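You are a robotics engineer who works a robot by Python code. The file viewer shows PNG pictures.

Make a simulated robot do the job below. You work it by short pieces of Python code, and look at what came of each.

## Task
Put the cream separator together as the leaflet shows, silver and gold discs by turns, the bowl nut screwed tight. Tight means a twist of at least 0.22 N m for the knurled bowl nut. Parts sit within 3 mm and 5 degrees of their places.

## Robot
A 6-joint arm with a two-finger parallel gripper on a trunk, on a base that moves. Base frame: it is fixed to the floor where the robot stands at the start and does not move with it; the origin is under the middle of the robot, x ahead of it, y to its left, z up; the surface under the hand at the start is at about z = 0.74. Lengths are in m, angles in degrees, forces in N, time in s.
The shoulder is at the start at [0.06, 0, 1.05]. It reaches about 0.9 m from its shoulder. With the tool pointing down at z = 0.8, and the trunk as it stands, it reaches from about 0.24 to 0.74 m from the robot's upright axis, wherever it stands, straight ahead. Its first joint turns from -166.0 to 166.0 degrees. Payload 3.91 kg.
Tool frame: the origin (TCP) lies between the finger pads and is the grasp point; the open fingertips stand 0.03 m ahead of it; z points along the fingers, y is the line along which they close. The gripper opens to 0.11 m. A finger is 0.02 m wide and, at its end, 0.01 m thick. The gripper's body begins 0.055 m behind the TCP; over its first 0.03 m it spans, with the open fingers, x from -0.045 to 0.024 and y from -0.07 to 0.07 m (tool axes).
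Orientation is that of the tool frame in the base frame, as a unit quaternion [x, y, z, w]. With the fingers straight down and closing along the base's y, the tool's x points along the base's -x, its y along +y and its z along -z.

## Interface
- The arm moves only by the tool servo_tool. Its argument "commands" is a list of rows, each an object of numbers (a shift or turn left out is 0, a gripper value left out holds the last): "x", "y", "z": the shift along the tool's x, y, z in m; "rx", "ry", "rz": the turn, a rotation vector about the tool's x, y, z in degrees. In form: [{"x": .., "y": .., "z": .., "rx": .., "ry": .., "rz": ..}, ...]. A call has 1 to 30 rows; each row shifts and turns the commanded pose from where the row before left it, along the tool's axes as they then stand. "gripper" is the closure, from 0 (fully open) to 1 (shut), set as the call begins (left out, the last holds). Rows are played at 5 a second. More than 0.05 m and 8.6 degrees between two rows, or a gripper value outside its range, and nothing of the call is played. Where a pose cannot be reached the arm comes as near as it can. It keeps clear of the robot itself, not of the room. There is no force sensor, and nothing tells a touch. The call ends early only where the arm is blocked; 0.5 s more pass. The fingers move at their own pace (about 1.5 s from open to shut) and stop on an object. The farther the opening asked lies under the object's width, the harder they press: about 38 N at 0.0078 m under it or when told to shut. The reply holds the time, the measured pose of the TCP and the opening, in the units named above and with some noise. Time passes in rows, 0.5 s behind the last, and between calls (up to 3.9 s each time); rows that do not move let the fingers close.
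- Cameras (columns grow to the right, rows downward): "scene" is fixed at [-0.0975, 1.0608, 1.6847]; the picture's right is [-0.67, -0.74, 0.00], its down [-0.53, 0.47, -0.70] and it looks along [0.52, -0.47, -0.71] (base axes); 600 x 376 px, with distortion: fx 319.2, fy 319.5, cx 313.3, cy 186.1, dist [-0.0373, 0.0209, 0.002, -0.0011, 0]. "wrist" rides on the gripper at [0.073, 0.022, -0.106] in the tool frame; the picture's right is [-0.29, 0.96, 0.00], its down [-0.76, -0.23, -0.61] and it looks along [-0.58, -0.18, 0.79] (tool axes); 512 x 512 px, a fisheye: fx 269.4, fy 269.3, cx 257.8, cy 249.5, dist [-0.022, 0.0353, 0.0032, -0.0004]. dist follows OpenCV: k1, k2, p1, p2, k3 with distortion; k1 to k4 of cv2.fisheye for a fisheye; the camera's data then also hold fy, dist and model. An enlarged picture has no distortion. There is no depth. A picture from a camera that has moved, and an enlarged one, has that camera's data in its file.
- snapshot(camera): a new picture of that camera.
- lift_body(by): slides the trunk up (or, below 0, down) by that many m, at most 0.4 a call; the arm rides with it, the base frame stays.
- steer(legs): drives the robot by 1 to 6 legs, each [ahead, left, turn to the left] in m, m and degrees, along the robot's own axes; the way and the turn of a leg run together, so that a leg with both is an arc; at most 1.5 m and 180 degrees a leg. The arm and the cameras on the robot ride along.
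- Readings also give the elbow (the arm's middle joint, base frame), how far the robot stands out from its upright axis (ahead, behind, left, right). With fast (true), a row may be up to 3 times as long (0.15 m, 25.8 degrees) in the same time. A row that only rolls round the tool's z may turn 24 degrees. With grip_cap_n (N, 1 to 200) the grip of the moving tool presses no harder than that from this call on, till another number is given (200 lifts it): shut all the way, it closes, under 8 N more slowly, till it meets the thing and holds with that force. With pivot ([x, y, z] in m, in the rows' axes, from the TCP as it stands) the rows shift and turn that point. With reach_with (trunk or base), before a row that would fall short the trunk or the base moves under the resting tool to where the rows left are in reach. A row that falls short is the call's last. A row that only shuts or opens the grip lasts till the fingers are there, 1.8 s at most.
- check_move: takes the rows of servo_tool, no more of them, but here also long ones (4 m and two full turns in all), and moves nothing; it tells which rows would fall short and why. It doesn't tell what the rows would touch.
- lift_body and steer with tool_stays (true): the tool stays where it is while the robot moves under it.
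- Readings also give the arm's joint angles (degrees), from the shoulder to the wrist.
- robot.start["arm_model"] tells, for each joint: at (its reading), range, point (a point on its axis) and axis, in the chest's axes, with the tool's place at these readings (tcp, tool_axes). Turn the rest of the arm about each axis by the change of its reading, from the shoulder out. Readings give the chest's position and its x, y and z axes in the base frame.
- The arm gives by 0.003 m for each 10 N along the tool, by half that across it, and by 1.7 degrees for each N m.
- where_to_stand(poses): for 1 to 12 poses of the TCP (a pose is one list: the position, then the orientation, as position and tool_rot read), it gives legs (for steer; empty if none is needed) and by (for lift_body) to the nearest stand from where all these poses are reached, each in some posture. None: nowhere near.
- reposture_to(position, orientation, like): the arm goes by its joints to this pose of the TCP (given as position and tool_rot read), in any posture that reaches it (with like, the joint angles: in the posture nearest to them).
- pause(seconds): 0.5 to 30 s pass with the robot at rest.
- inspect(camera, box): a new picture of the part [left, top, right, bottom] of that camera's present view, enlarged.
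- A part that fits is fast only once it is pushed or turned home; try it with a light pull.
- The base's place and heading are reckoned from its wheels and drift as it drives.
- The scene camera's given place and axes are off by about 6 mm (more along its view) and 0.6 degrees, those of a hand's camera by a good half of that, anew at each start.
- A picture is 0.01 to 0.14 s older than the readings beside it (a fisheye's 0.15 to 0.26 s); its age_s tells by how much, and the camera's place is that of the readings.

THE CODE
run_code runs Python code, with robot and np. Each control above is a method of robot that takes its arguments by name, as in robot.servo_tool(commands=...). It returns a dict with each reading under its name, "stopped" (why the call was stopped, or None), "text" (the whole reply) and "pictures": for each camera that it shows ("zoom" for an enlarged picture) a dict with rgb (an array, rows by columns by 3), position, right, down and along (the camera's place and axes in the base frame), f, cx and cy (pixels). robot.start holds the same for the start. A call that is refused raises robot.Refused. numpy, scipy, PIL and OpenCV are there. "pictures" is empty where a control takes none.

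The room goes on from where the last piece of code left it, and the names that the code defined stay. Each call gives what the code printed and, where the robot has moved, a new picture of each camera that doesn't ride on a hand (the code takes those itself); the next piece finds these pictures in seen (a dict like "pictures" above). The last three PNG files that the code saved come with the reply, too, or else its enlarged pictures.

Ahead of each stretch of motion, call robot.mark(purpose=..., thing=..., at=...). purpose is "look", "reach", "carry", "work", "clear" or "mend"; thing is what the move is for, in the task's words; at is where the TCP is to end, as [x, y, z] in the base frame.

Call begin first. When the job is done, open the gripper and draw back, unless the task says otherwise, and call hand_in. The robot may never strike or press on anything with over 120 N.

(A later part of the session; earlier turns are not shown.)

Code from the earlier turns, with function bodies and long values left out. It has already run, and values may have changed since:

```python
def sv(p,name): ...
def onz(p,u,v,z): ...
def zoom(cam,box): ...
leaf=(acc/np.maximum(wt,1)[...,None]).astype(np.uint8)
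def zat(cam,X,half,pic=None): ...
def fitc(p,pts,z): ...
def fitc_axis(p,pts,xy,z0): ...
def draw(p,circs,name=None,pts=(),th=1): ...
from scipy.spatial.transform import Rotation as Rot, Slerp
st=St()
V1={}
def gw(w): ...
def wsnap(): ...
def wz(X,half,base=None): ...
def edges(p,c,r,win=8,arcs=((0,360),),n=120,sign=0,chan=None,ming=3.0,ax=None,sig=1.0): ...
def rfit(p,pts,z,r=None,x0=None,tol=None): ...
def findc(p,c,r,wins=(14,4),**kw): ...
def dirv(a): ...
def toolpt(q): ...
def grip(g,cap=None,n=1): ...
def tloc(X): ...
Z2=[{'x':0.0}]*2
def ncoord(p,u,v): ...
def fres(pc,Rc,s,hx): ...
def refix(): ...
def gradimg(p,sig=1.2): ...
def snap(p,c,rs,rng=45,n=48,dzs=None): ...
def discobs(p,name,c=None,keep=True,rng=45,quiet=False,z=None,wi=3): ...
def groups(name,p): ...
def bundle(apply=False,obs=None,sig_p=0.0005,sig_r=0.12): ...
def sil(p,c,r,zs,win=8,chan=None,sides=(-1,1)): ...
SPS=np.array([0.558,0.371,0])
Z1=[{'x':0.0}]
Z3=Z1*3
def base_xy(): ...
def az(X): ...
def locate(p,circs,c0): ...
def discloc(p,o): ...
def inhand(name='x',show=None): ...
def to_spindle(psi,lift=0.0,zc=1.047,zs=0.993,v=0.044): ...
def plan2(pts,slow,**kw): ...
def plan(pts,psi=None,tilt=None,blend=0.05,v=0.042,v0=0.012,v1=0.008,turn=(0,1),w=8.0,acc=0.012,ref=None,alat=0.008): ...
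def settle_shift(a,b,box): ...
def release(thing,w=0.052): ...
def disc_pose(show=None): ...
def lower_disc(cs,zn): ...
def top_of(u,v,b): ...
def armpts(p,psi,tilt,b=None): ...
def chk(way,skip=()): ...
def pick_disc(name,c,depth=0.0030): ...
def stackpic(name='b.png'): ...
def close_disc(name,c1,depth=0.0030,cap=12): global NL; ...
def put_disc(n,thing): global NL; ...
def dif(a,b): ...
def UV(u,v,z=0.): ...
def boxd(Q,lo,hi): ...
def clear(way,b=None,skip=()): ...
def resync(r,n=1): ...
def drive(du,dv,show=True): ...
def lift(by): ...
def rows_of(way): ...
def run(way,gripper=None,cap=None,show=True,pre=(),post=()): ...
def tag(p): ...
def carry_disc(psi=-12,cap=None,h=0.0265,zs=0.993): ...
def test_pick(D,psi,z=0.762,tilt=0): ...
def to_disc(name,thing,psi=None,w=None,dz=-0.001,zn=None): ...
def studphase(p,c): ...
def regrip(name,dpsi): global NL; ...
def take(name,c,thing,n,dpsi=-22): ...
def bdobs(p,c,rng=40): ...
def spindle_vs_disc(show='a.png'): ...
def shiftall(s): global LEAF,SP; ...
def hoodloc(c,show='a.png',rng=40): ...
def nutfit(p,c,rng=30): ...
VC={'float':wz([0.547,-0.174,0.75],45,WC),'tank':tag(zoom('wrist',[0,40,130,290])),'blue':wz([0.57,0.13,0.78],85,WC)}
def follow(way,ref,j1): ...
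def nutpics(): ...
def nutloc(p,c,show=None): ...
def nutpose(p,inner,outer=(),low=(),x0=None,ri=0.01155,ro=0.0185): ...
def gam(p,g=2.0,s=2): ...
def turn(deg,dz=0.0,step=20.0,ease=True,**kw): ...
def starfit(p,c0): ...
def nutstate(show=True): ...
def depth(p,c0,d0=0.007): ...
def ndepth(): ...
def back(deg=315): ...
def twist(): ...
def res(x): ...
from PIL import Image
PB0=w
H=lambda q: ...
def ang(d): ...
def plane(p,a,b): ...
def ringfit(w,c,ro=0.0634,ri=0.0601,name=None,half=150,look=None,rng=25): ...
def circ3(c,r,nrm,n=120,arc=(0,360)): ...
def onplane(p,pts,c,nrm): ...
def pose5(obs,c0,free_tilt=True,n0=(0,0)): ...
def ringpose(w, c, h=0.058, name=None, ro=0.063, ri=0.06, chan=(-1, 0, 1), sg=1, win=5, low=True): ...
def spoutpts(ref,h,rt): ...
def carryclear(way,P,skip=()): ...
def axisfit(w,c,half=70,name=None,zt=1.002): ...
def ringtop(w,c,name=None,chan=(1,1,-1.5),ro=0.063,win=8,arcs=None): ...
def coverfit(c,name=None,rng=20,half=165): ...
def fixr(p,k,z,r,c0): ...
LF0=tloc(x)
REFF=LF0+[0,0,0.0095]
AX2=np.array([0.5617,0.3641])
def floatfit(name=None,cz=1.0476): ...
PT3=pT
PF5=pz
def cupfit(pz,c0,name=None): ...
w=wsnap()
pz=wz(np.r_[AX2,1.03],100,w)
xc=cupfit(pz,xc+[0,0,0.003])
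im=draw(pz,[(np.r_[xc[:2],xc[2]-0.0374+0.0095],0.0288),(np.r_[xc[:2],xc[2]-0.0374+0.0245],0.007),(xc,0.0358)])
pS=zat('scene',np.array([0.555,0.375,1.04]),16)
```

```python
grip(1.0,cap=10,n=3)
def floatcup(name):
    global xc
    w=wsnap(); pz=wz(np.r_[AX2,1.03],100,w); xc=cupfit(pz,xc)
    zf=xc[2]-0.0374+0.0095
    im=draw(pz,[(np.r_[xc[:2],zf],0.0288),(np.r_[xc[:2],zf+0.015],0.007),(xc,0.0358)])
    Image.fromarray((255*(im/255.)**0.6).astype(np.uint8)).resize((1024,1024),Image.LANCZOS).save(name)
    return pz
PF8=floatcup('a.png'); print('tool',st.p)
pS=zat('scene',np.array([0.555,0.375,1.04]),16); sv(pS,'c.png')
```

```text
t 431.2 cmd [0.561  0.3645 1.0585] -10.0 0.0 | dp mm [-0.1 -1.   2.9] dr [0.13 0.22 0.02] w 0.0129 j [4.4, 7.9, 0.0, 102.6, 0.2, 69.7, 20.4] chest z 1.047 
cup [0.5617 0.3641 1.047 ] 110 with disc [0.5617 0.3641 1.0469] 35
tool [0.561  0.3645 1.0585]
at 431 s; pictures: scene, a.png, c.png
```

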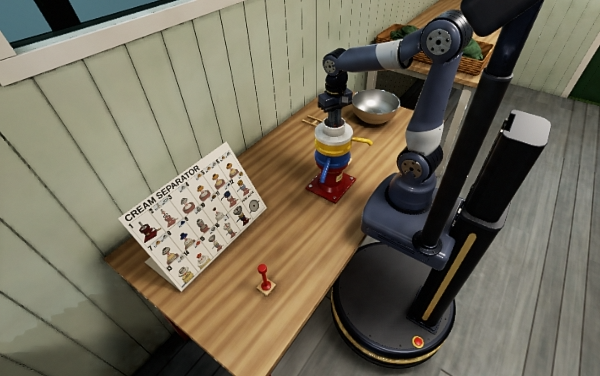

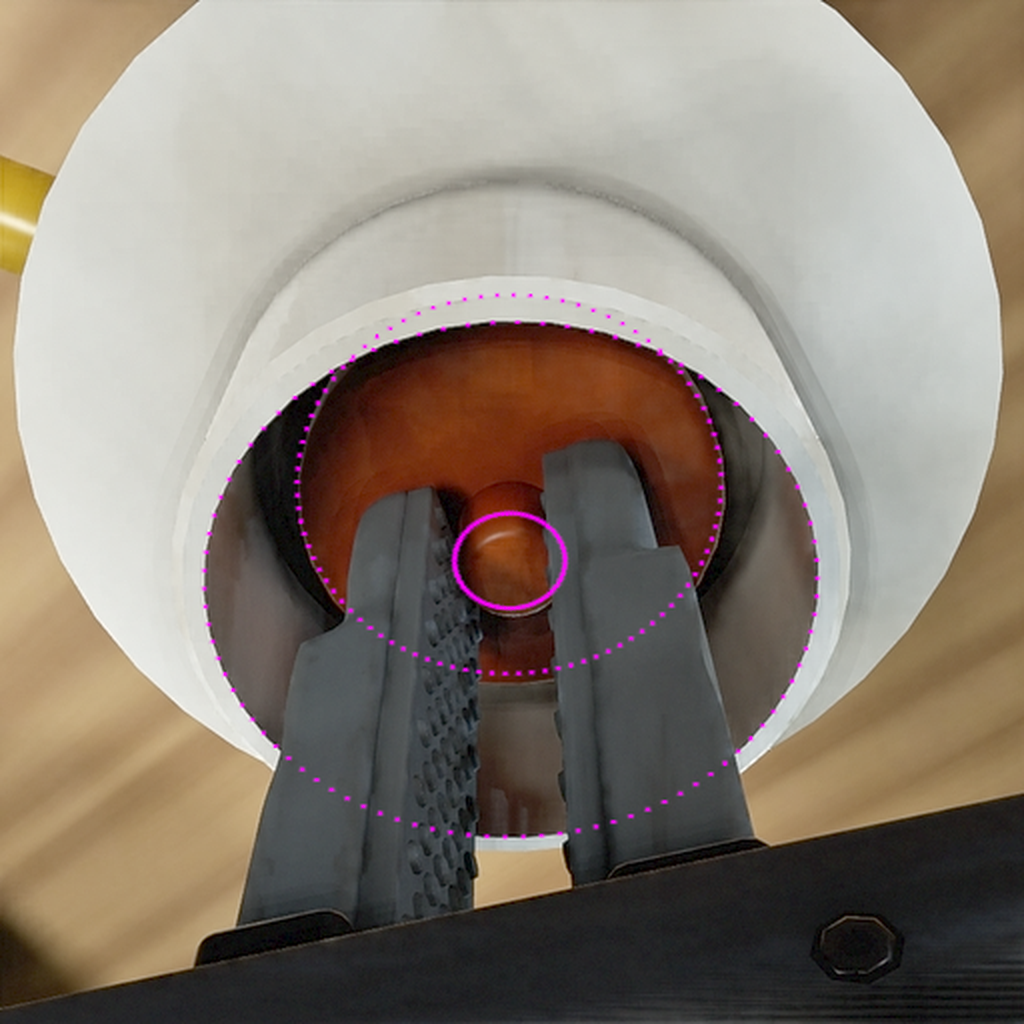

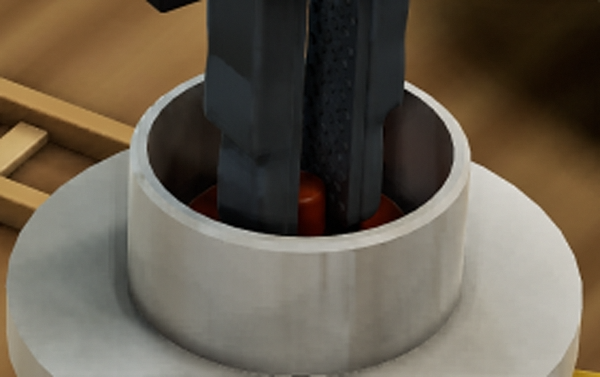

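```python
robot.mark(purpose='clear',thing='orange float',at=[float(st.p[0]),float(st.p[1]),1.12])
grip(gw(0.024),n=2)
PF9=floatcup('a.png')
for nm_,p_ in (('b.png',V1['tank']),('c.png',VC['tank'])): Image.fromarray(p_['rgb']).resize((1024,1024),Image.LANCZOS).save(nm_); print(p_['position'],p_.get('stand'))
```

```text
t 432.0 cmd [0.561  0.3645 1.0585] -10.0 0.0 | dp mm [ 1.7 -1.4  1.7] dr [0.13 0.22 0.02] w 0.024 j [4.5, 8.0, 0.0, 102.6, 0.2, 69.6, 20.4] chest z 1.047 
cup [0.5621 0.3644 1.0473] 104 with disc [0.5621 0.3644 1.0472] 35
[ 0.6528 -0.1022  1.2212] 1
[ 0.5073 -0.1474  1.0356] 5
at 432 s; pictures: scene, a.png, b.png, c.png
```

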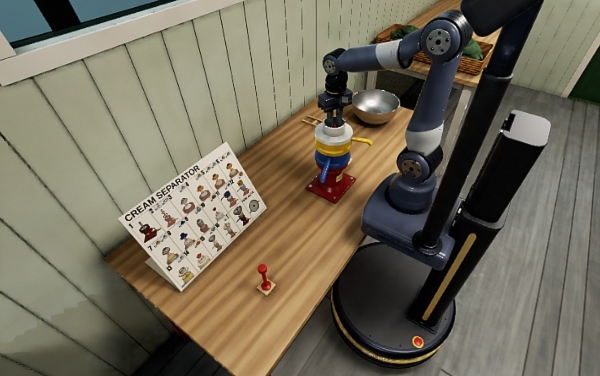

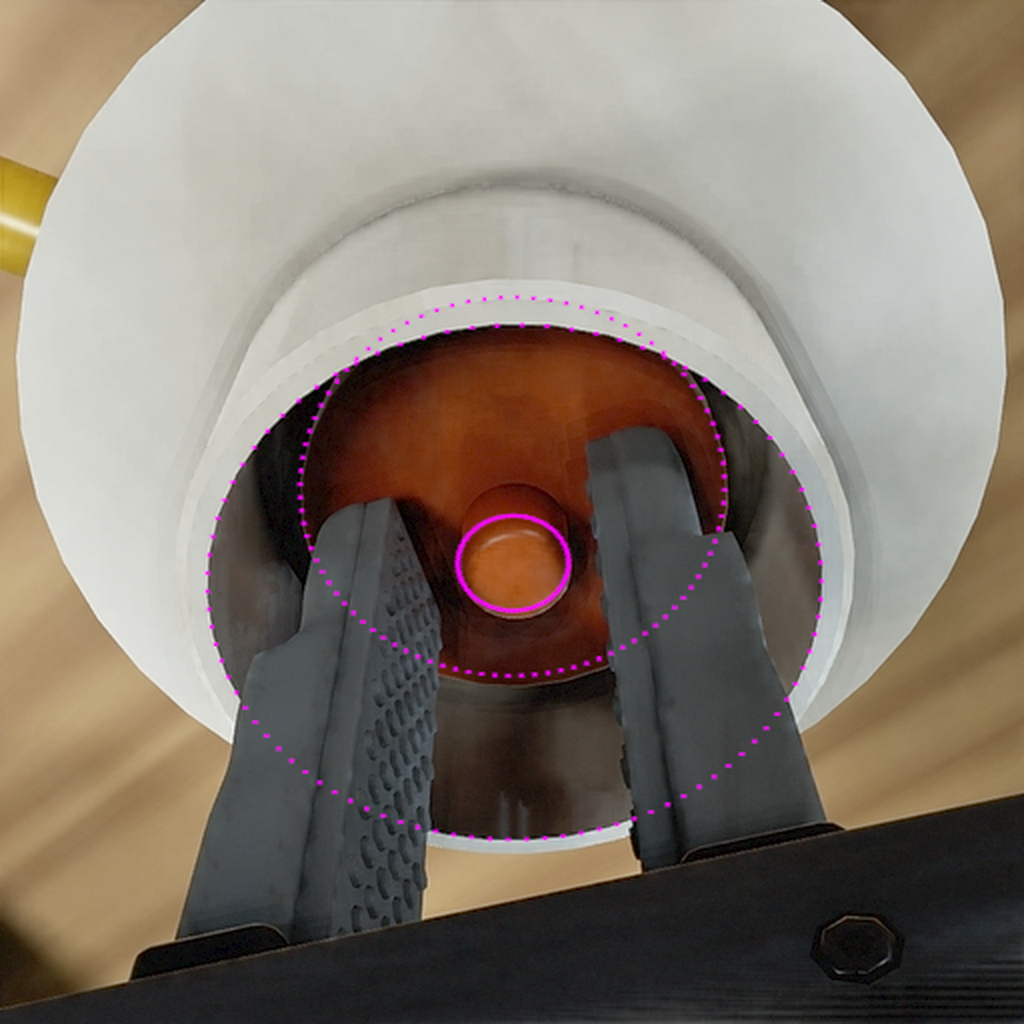

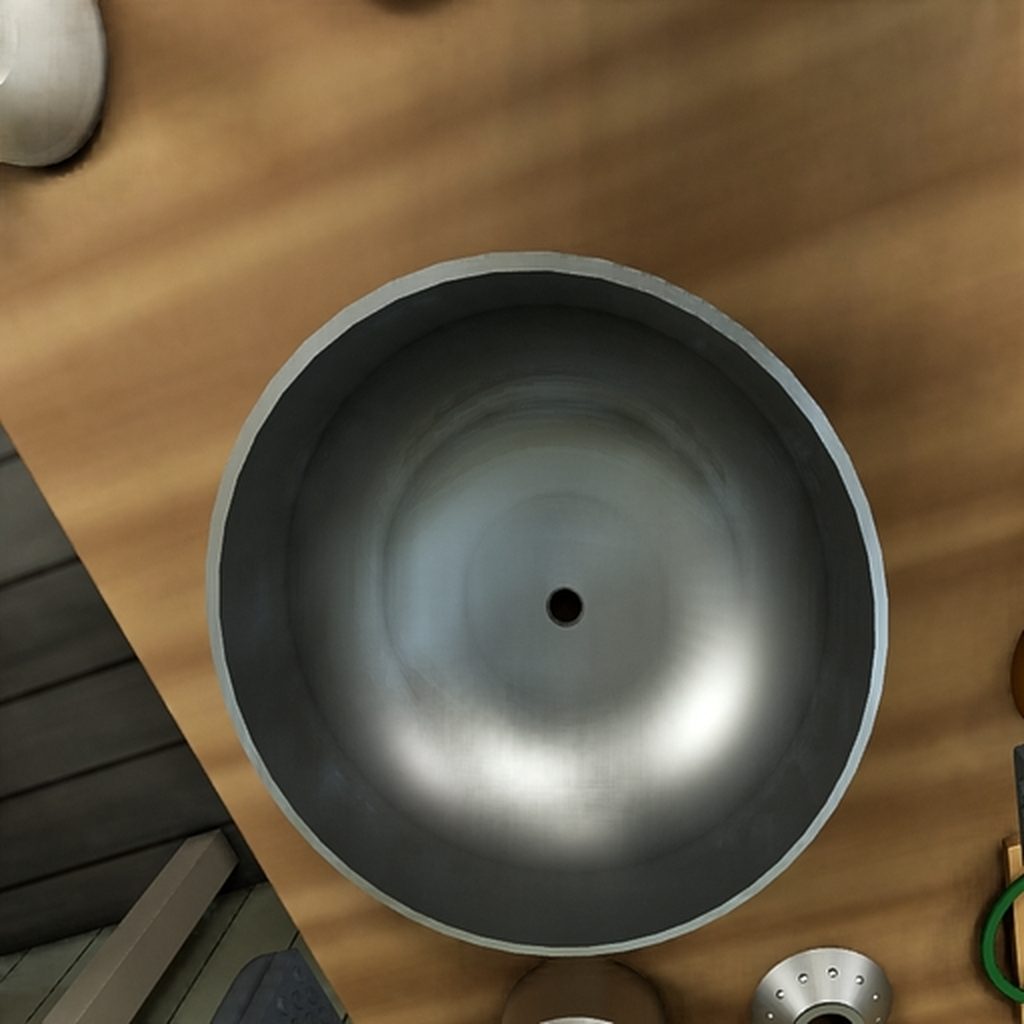

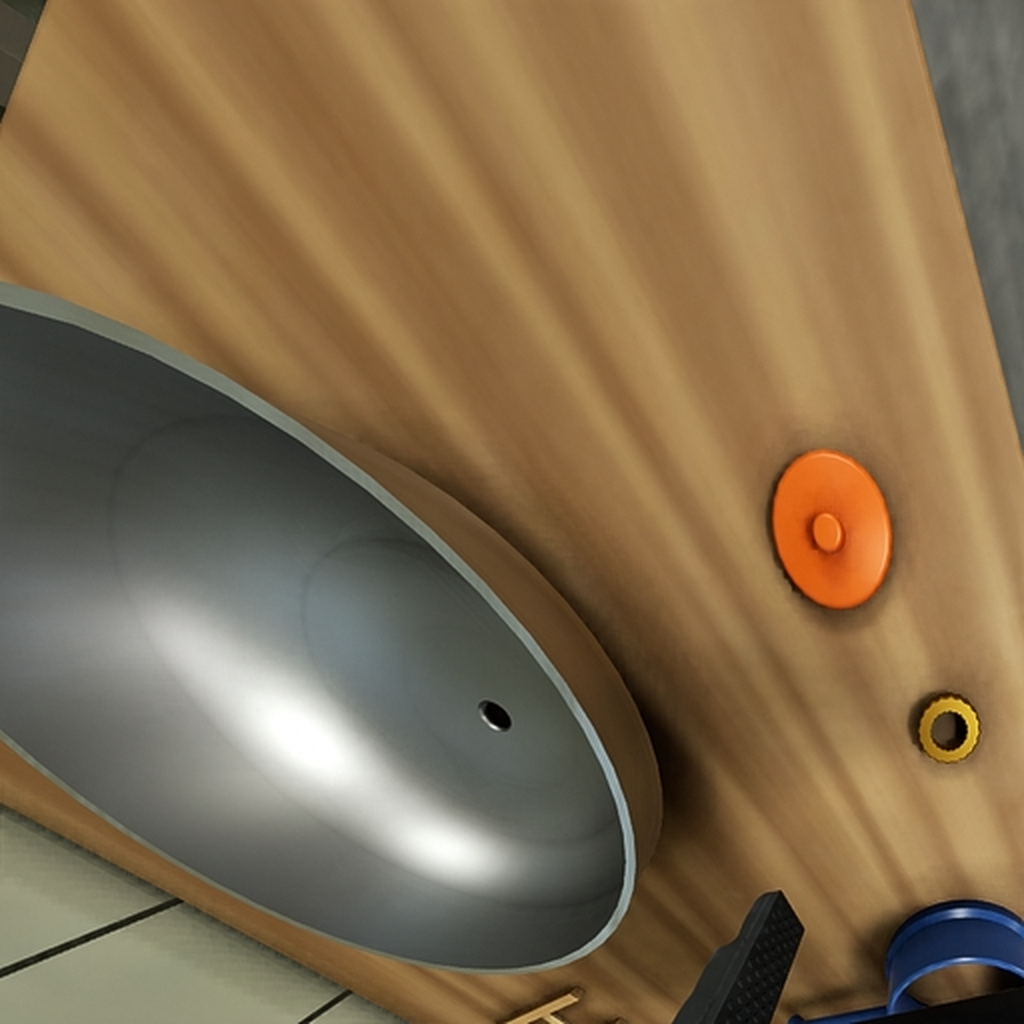

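```python
p1=V1['tank']; p2=VC['tank']; p3=PT3
def pts(l): return np.array([H(q) for q in l])
r1=pts([(207,590),(228,470),(300,348),(420,270),(540,252),(680,284),(800,378),(868,500),(889,620),(850,780),(740,905),(570,956),(400,912),(265,780)])
r3=pts([(150,215),(190,122),(330,42),(580,4),(830,42),(1030,132),(1117,280),(1070,385),(900,474),(690,502),(450,468),(260,382)])
r2=pts([(10,282),(150,338),(300,425),(500,598),(590,720),(636,865),(600,948),(500,973),(300,928),(100,822)])
for z in (0.83,0.84,0.85,0.86):
    print(z,[np.r_[fitc(p,k,z)[0],fitc(p,k,z)[1]].round(4) for p,k in ((p1,r1),(p2,r2),(p3,r3))])
for z in (0.745,0.75,0.755,0.76):
    print(z,onz(p1,*H((565,607)),z),onz(p2,*H((494,716)),z),fitc(p1,pts([(546,607),(565,587),(584,607),(565,628)]),z)[0][2])
Image.fromarray(np.array(leaf)[860:1240,600:1470]).resize((1740,760),Image.LANCZOS).save('a.png')
pt=PB0; im=pt['rgb'][270:400,0:150]; Image.fromarray(im).resize((1050,910),Image.LANCZOS).save('b.png')
```

```text
0.83 [array([ 0.7743, -0.1434,  0.128 ,  0.0008]), array([ 0.797 , -0.1478,  0.1351,  0.0031]), array([ 0.7774, -0.1607,  0.1245,  0.0023])]
0.84 [array([ 0.7712, -0.1423,  0.1247,  0.0007]), array([ 0.7829, -0.1477,  0.1285,  0.0029]), array([ 0.7671, -0.1464,  0.123 ,  0.0023])]
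0.85 [array([ 0.7681, -0.1412,  0.1214,  0.0007]), array([ 0.7689, -0.1477,  0.1219,  0.0028]), array([ 0.7569, -0.1321,  0.1215,  0.0022])]
0.86 [array([ 0.765 , -0.1402,  0.1181,  0.0007]), array([ 0.7548, -0.1477,  0.1154,  0.0026]), array([ 0.7467, -0.1178,  0.1201,  0.0022])]
0.745 [ 0.7715 -0.1432  0.745 ] [ 0.7812 -0.1482  0.745 ] 0.008648761896549674
0.75 [ 0.7702 -0.1428  0.75  ] [ 0.7765 -0.1482  0.75  ] 0.008557945446703782
0.755 [ 0.769  -0.1424  0.755 ] [ 0.7717 -0.1482  0.755 ] 0.008467128996857882
0.76 [ 0.7677 -0.142   0.76  ] [ 0.767  -0.1481  0.76  ] 0.008376312547011973
at 432 s; pictures: a.png, b.png
```

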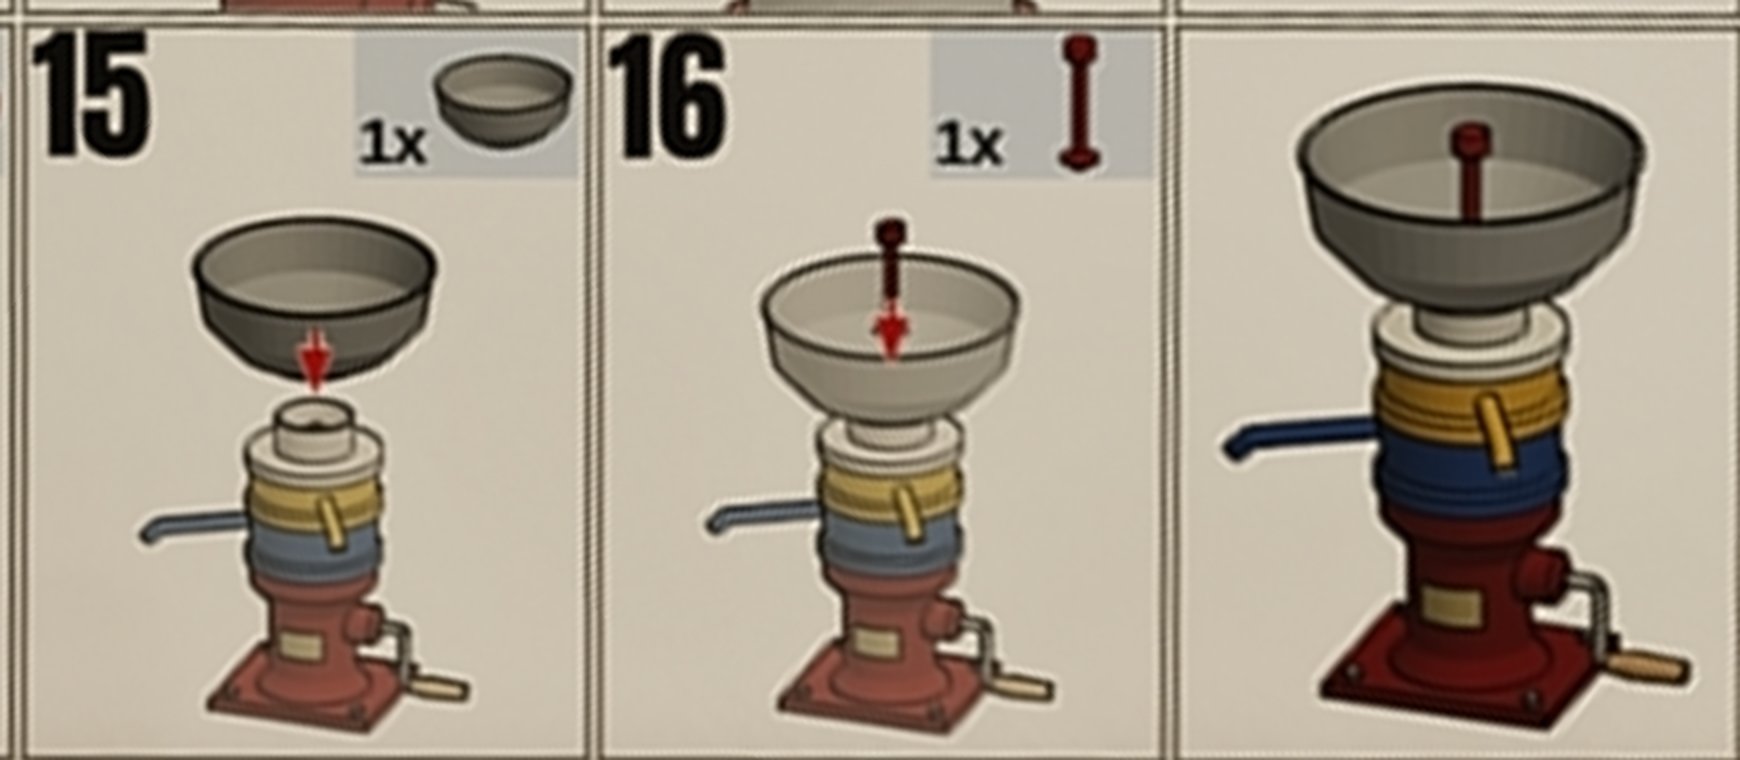

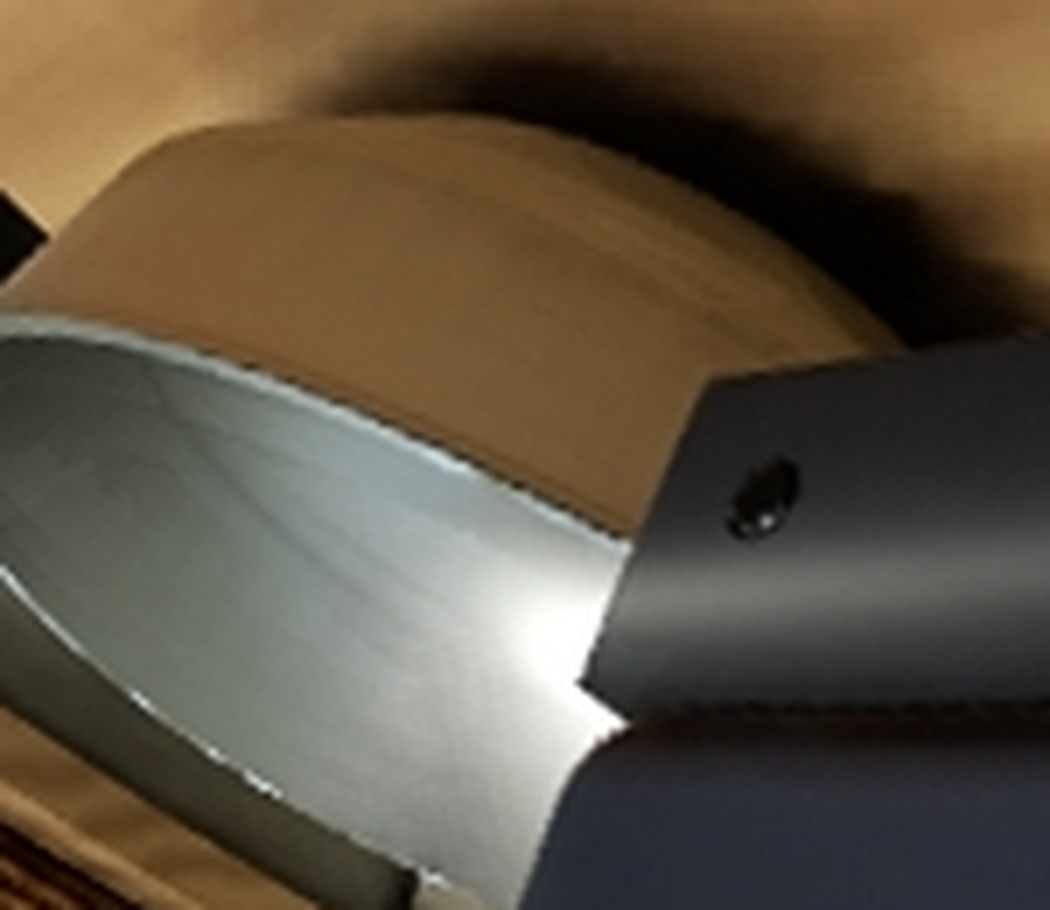

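```python
zr=0.848
c1=fitc(p1,r1,zr)[0]; c2=fitc(p2,r2,zr)[0]; c3=fitc(p3,r3,zr)[0]; print(c1,c2,c3)
i1=pts([(219,590),(240,475),(310,360),(425,288),(540,271),(675,300),(790,390),(857,505),(875,620),(840,775),(735,897),(570,947),(405,903),(275,775)]); print('inner rim',fitc(p1,i1,zr))
cr1=pts([(288,560),(325,425),(430,330),(560,305),(700,348),(800,462),(828,600),(310,690)]); print('crease V1',fitc_axis(p1,cr1,c1[:2],0.8))
cr2=pts([(108,520),(130,450),(200,416),(118,590)]); print('crease VC',fitc_axis(p2,cr2,c2[:2],0.8))
cr3=pts([(225,305),(310,252),(430,213),(750,228),(900,288),(1012,395)]); print('crease scene',fitc_axis(p3,cr3,c3[:2],0.8))
f1=pts([(385,570),(410,470),(480,410),(570,398),(660,425),(730,500)]); print('floor edge V1',fitc_axis(p1,f1,c1[:2],0.76))
f2=pts([(302,610),(320,560),(380,540),(450,570)]); print('floor edge VC',fitc_axis(p2,f2,c2[:2],0.76))
o3=pts([(176,400),(195,465),(1015,528),(1030,490)]); 
b3=pts([(380,640),(480,682),(620,701),(730,690),(810,662)]); print('bottom edge scene',fitc_axis(p3,b3,c3[:2],0.75))
im=draw(p3,[(np.r_[c3[:2],zr],c3[2]),(np.r_[c3[:2],0.80],0.116),(np.r_[c3[:2],0.752],0.072),(np.r_[c3[:2],0.742],0.046)]); Image.fromarray(im).resize((1200,754),Image.LANCZOS).save('a.png')
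```

```text
[ 0.7687 -0.1415  0.1221] [ 0.7717 -0.1477  0.1232] [ 0.7589 -0.135   0.1218]
inner rim (array([ 0.7683, -0.1415,  0.1176]), np.float64(0.0007704802308494685))
crease V1 (array([0.7964, 0.1091]), np.float64(0.0011180457597462085))
crease VC (array([0.7991, 0.1082]), np.float64(0.0008335369015567556))
crease scene (array([0.7955, 0.1091]), np.float64(0.0015792497303672715))
floor edge V1 (array([0.7581, 0.0797]), np.float64(0.0017091278895384199))
floor edge VC (array([0.7689, 0.0752]), np.float64(0.0023337004702536496))
bottom edge scene (array([0.7615, 0.079 ]), np.float64(0.00022217453250238106))
at 432 s; pictures: a.png
```

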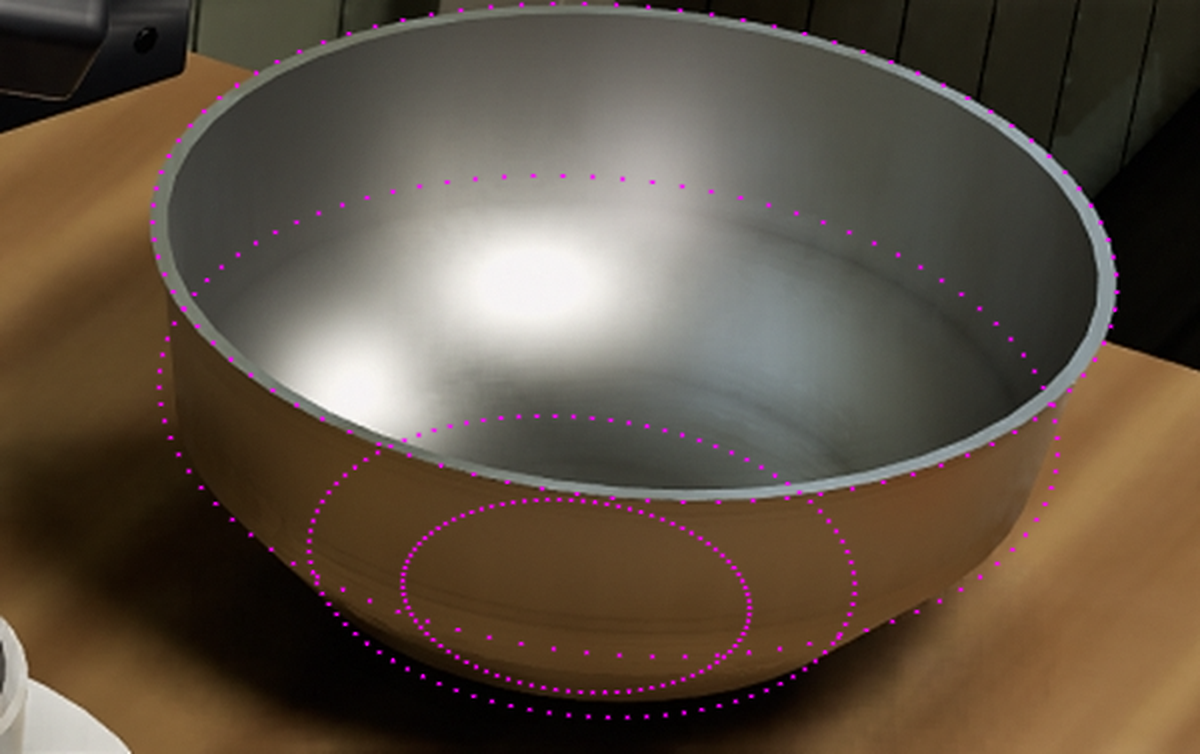

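```python
MODE=[1,0.0]
def Rtool(psi,tilt=0):
    if MODE[0]==0: return Rot.from_euler('z',psi,degrees=True).as_matrix()@Rot.from_euler('y',tilt,degrees=True).as_matrix()@np.diag([-1.,1,-1])
    return Rot.from_euler('z',psi,degrees=True).as_matrix()@Rot.from_euler('y',MODE[1],degrees=True).as_matrix()@Rot.from_euler('x',tilt,degrees=True).as_matrix()@np.diag([-1.,1,-1])
assert st.tilt==0
CT=np.array([0.7705,-0.147]); ZR=0.848; phi=100.0; RO=-9.6
def pinch(c,zr,phi,depth=0.012): return np.r_[c[:2],zr]+0.1198*dirv(phi)+depth*Rtool(phi-90,RO)[:,2]
G=pinch(CT,ZR,phi); Gh=pinch(CT,ZR,phi,-0.065); print(G,Gh,Rtool(phi-90,RO)[:,2])
way=plan([np.r_[st.p[:2],1.135],np.array([0.65,0.19,1.10]),pinch(CT,ZR,phi,-0.12),Gh],psi=phi-90,tilt=RO,blend=0.05,turn=(0.2,0.9),v=0.042)
for q in way: print(q[0],round(q[1]),round(q[2],1))
print(robot.check_move(commands=rows_of(way+[(pinch(CT,ZR,phi,-0.03),phi-90,RO),(G,phi-90,RO)])[:30])['text']); print(len(way),clear(way[3:]),clear([(G,phi-90,RO)]))
Gp=pinch(AX2,1.1436,110); print(Gp)
print(robot.check_move(commands=rows_of([(st.p+[0,0,0.1],st.psi,0),(Gp+[0,0,0.05],20,RO),(Gp,20,RO)]))['text'])
```

```text
[ 0.75   -0.031   0.8362] [ 0.7478 -0.0183  0.9121] [ 0.029  -0.1642 -0.986 ]
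[0.561  0.3645 1.0734] -10 0.0
[0.5612 0.364  1.095 ] -10 0.0
[0.5636 0.3593 1.1124] -10 0.0
[0.5681 0.3505 1.1227] -10 0.0
[0.575  0.3371 1.1273] -10 0.0
[0.585  0.3174 1.1256] -10 0.0
[0.5984 0.2912 1.1203] -9 -0.4
[0.6151 0.2585 1.1137] -8 -1.2
[0.6329 0.2235 1.1065] -5 -2.2
[0.65   0.1894 1.0949] -3 -3.3
[0.6659 0.157  1.0778] -1 -4.4
[0.6808 0.1262 1.0572] 2 -5.6
[0.6957 0.0954 1.0366] 4 -6.7
[0.7105 0.0646 1.0159] 6 -7.8
[0.7241 0.0365 0.997 ] 8 -8.6
[0.7349 0.014  0.9799] 9 -9.2
[ 0.7422 -0.0023  0.9596] 10 -9.6
[ 0.7461 -0.0121  0.9387] 10 -9.6
[ 0.7475 -0.0165  0.9224] 10 -9.6
[ 0.7478 -0.0183  0.9121] 10 -9.6
every row is in reach
20 {} {'tank': (0.046, 'body')}
[0.5214 0.4748 1.1318]
every row is in reach
at 432 s; pictures: scene
```

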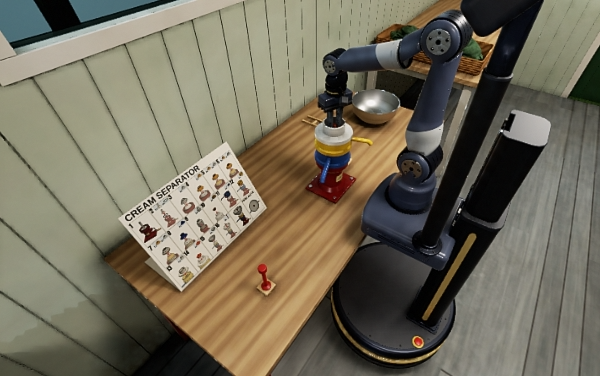

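```python
robot.mark(purpose='reach',thing='steel tank',at=[float(x) for x in G])
run(way,post=Z3)
w=wsnap(); WT0=w
Image.fromarray(draw(w,[(np.r_[CT,ZR],0.122),(np.r_[CT,ZR],0.1176),(np.r_[CT,0.756],0.0085)])).resize((1024,1024),Image.LANCZOS).save('a.png')
pS=zat('scene',np.array([0.555,0.375,1.04]),16)
cs=snap(pS,np.r_[SPS[:2],1.049],[0.0358],rng=40); cs,rs_,ks=findc(pS,cs,0.0358,wins=(5,3)); print(cs,rs_)
Image.fromarray(draw(pS,[(cs,rs_),(cs+[0,0,-0.0374+0.0245],0.007),(cs+[0,0,-0.0374+0.0095],0.0288)])).resize((1200,754),Image.LANCZOS).save('c.png')
```

```text
t 437.3 cmd [ 0.7478 -0.0183  0.9121] 10.0 -9.6 | dp mm [ 1.8 -1.6  0.4] dr [0.15 0.05 0.01] w 0.024 j [44.9, 55.4, 0.0, 58.7, -8.3, 60.0, -36.2] chest z 1.0475 
[0.5577 0.373  1.049 ] 0.03560167747261436
at 437 s; pictures: scene, a.png, c.png
```

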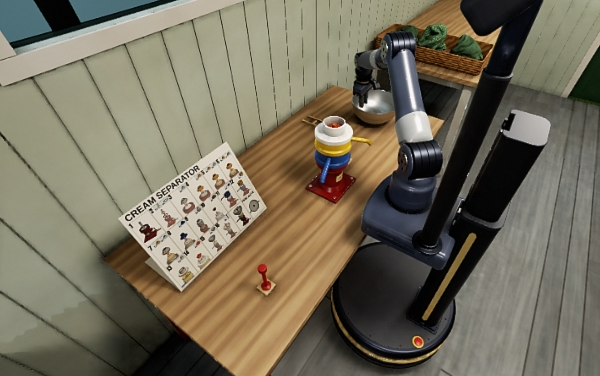

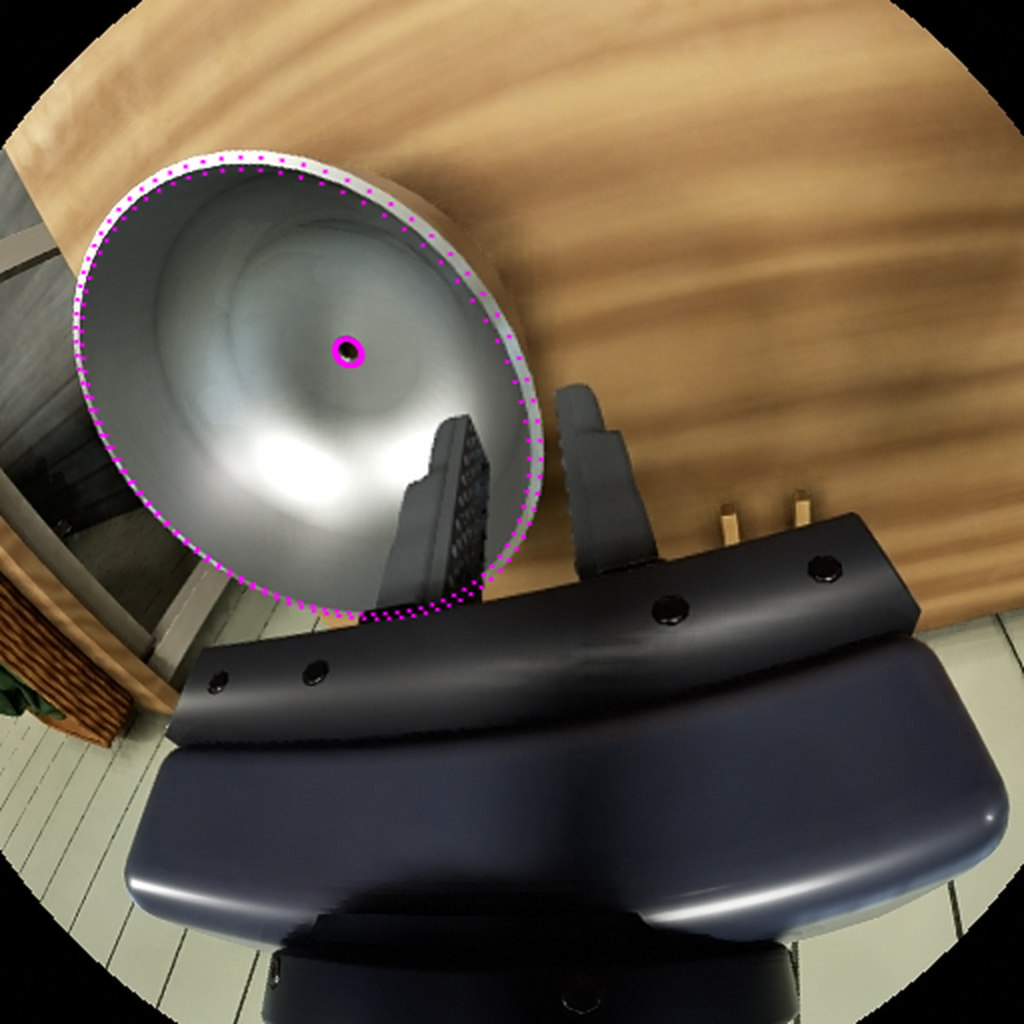

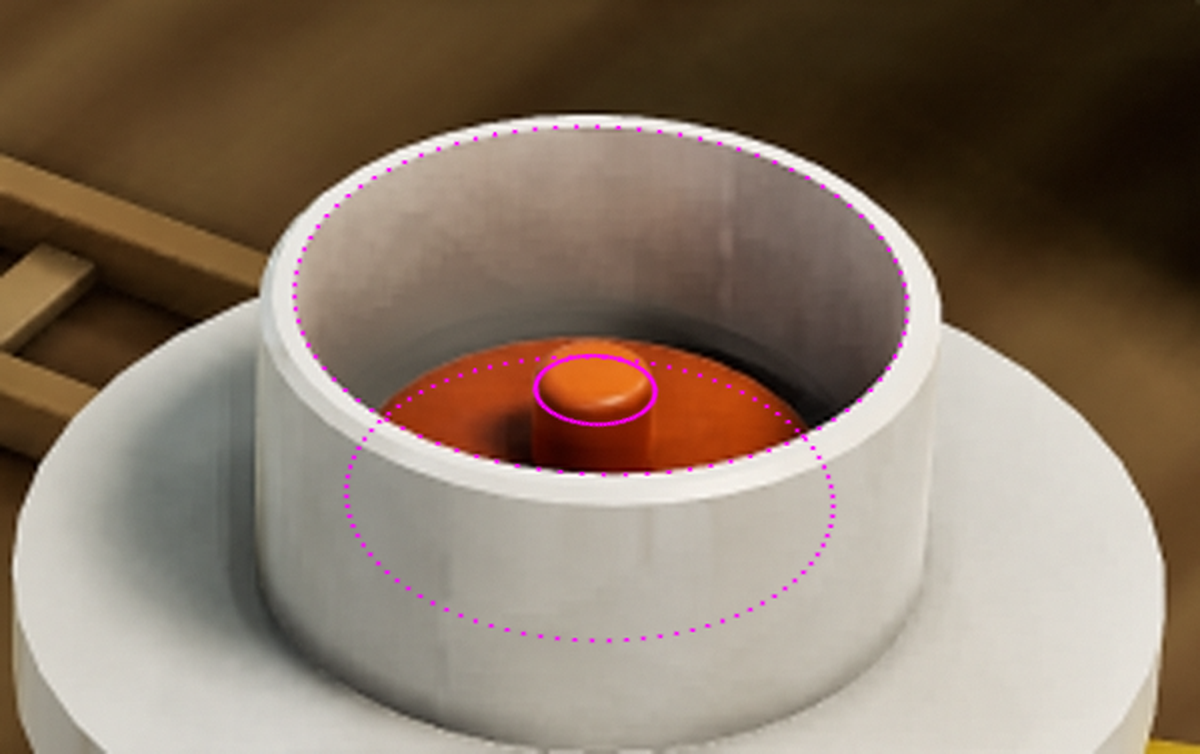

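```python
pz=tag(zoom('wrist',[25,62,285,322])); PT4=pz
c=snap(pz,np.r_[CT,ZR],[0.122,0.1176],rng=12)
ki=edges(pz,c,0.1176,win=5,sign=1,n=200,arcs=((80,350),)); ko=edges(pz,c,0.122,win=5,sign=-1,chan=(0,0,1),n=200,arcs=((80,350),))
ci,ri,ki=rfit(pz,ki,ZR,0.1176); co,ro,ko=rfit(pz,ko,ZR,0.122); print(ci,ri,len(ki),co,ro,len(ko))
print('locate',locate(pz,[(ki,0.1176,0)],c),locate(pz,[(ko,0.122,0)],c))
ph=wz(np.r_[CT,0.756],20,w); PH0=ph
ch=snap(ph,np.r_[CT,0.756],[0.008],rng=30); ch,rh,kh=findc(ph,ch,0.008,wins=(10,4)); print('hole',ch,rh)
Image.fromarray(draw(pz,[(ci,ri),(co,ro)])).resize((1024,1024),Image.LANCZOS).save('a.png')
Image.fromarray(draw(ph,[(ch,rh)])).resize((768,768),Image.LANCZOS).save('b.png')
```

```text
[ 0.7693 -0.147   0.848 ] 0.11853847723010597 123 [ 0.7696 -0.1471  0.848 ] 0.12332494630855702 116
locate [ 0.7686 -0.1458  0.8493] [ 0.7685 -0.1453  0.8499]
hole [ 0.7684 -0.1454  0.756 ] 0.007131843330178045
at 437 s; pictures: a.png, b.png
```

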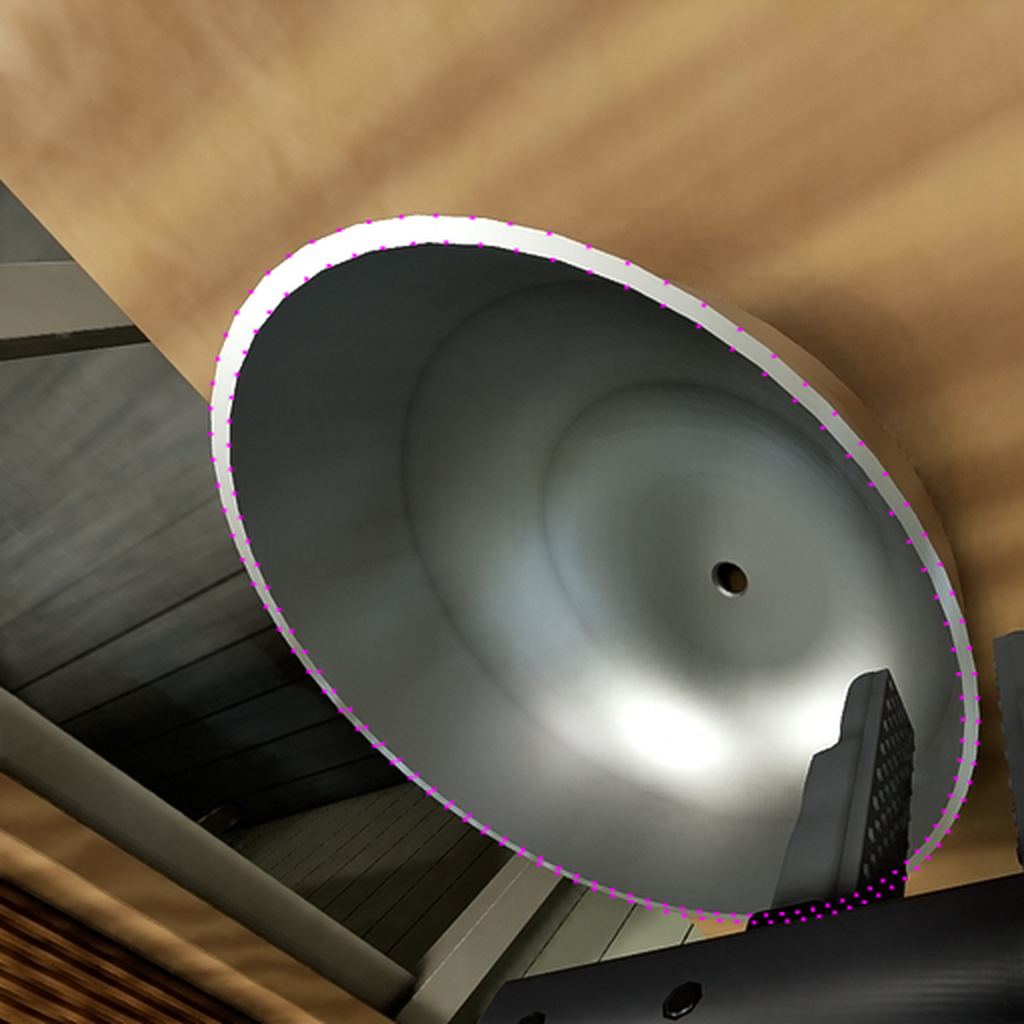

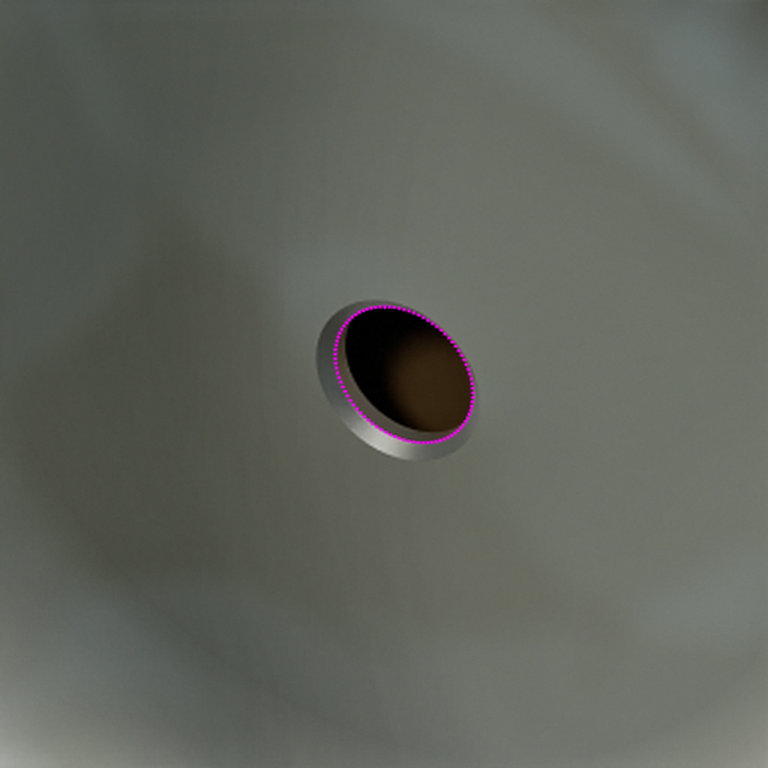

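```python
CT=np.array([0.7686,-0.1456]); ZR=0.8495
G=pinch(CT,ZR,phi)
way=plan([pinch(CT,ZR,phi,-0.04),G],blend=0.012,v=0.022,v1=0.006)
robot.mark(purpose='reach',thing='steel tank',at=[float(x) for x in G])
run(way,post=Z2)
RI,RO_=0.1176,0.1222; DH=0.0935
def tankfit(c,n=(0,0,1),name=None,win=6):
    """rim edges (whole hand picture) and the hole (enlarged) -> rim centre, axis"""
    w=wsnap(); n=np.array(n,float); a=st.psi+90
    ph=wz(c-DH*n,20,w); ch=snap(ph,c-DH*n,[0.007],rng=70); ch,rh,kh=findc(ph,ch,0.007,wins=(8,4))
    arcs=((a+22,a+190),)
    ki=edges(w,c,RI,win=win,sign=1,n=240,arcs=arcs,sig=0.6,ming=5)
    x,t,e=pose5([(w,ki,RI,0),(ph,kh[::2],0.0071,-DH)],c); nn=np.r_[np.radians(t),1]; nn/=np.linalg.norm(nn)
    Rm=Rtool(st.psi,st.tilt)
    print('rim',x,'tilt',t.round(2),'foot',x-0.1095*nn,'err',round(e,3),len(ki),'hole r',round(rh,4),'| tool',tloc(x),(Rm.T@nn).round(4))
    if name: Image.fromarray(draw(w,[circ3(x,RI,nn,200),circ3(x-DH*nn,0.0071,nn,20)],pts=ki[::3])).resize((1024,1024),Image.LANCZOS).save(name)
    return x,nn,w
x,nn,w=tankfit(np.r_[CT,ZR],name='a.png')
print('wall at the rim, tool axes',tloc(x+0.1199*dirv(phi)))
```

```text
t 438.8 cmd [ 0.7481 -0.0296  0.8377] 10.0 -9.6 | dp mm [ 0.4 -0.4 -0.8] dr [0.15 0.05 0.01] w 0.024 j [45.9, 62.8, 0.0, 58.6, -8.9, 52.7, -35.9] chest z 1.0475 
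rim [ 0.7713 -0.1467  0.8476] tilt [-0.06  0.23] foot [ 0.7714 -0.1471  0.7381] err 0.051 54 hole r 0.0071 | tool [-0.0025 -0.1193  0.0101] [ 0.0003 -0.1628 -0.9867]
wall at the rim, tool axes [-0.0025 -0.0011 -0.0099]
at 439 s; pictures: scene, a.png
```

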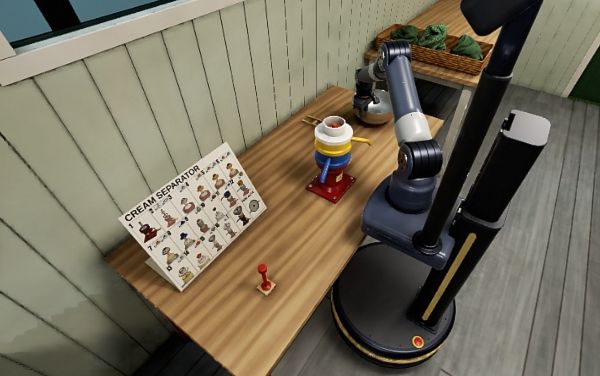

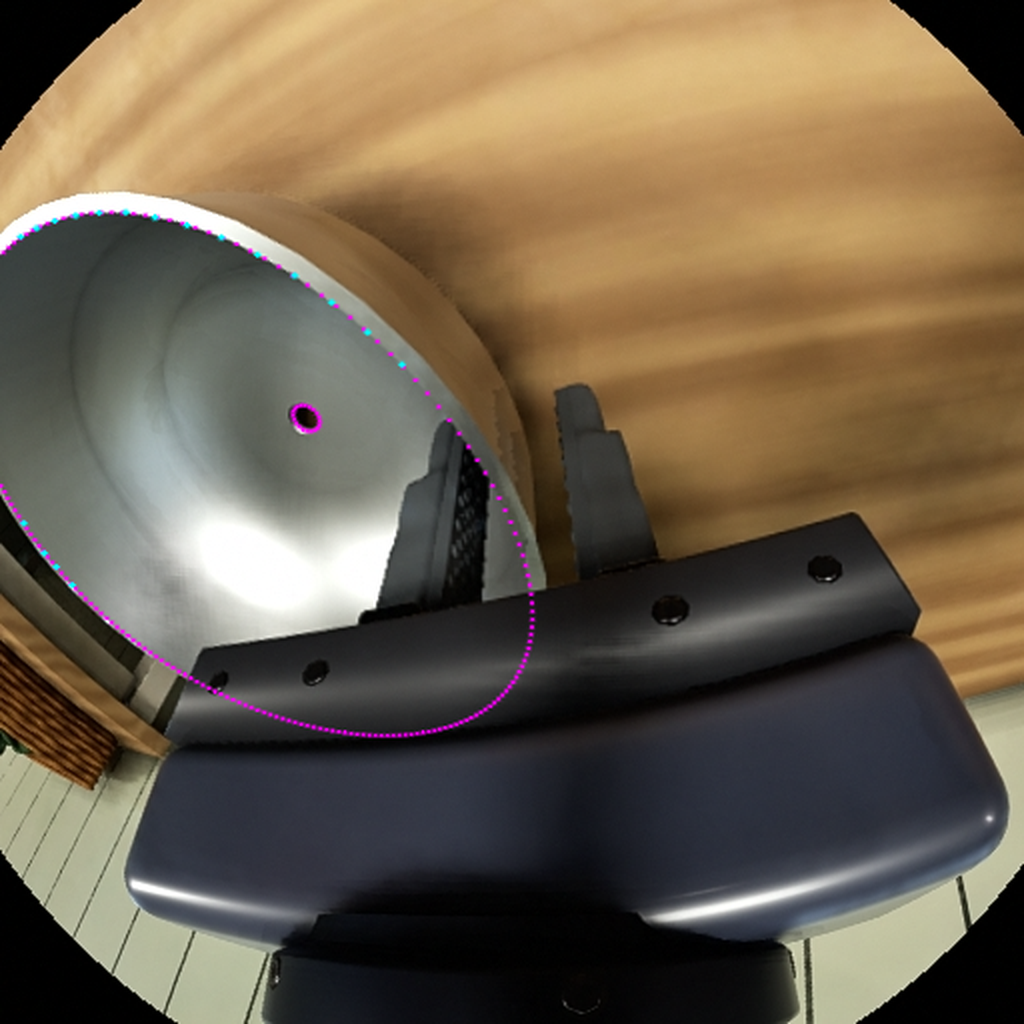

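```python
grip(1.0,cap=200,n=2)
x,nn,w=tankfit(x,nn,name='a.png',win=14)
```

```text
t 439.8 cmd [ 0.7481 -0.0296  0.8377] 10.0 -9.6 | dp mm [ 0.1 -0.3  0.1] dr [-0.65 -0.    0.24] w 0.0039 j [45.7, 62.6, 0.0, 58.9, -9.9, 52.1, -35.5] chest z 1.0475 
rim [ 0.7683 -0.1276  0.8587] tilt [4.6  2.14] foot [ 0.7595 -0.1317  0.7496] err 0.609 57 hole r 0.007 | tool [-0.0028 -0.1022 -0.004 ] [-0.0852 -0.1436 -0.986 ]
at 440 s; pictures: scene, a.png
```

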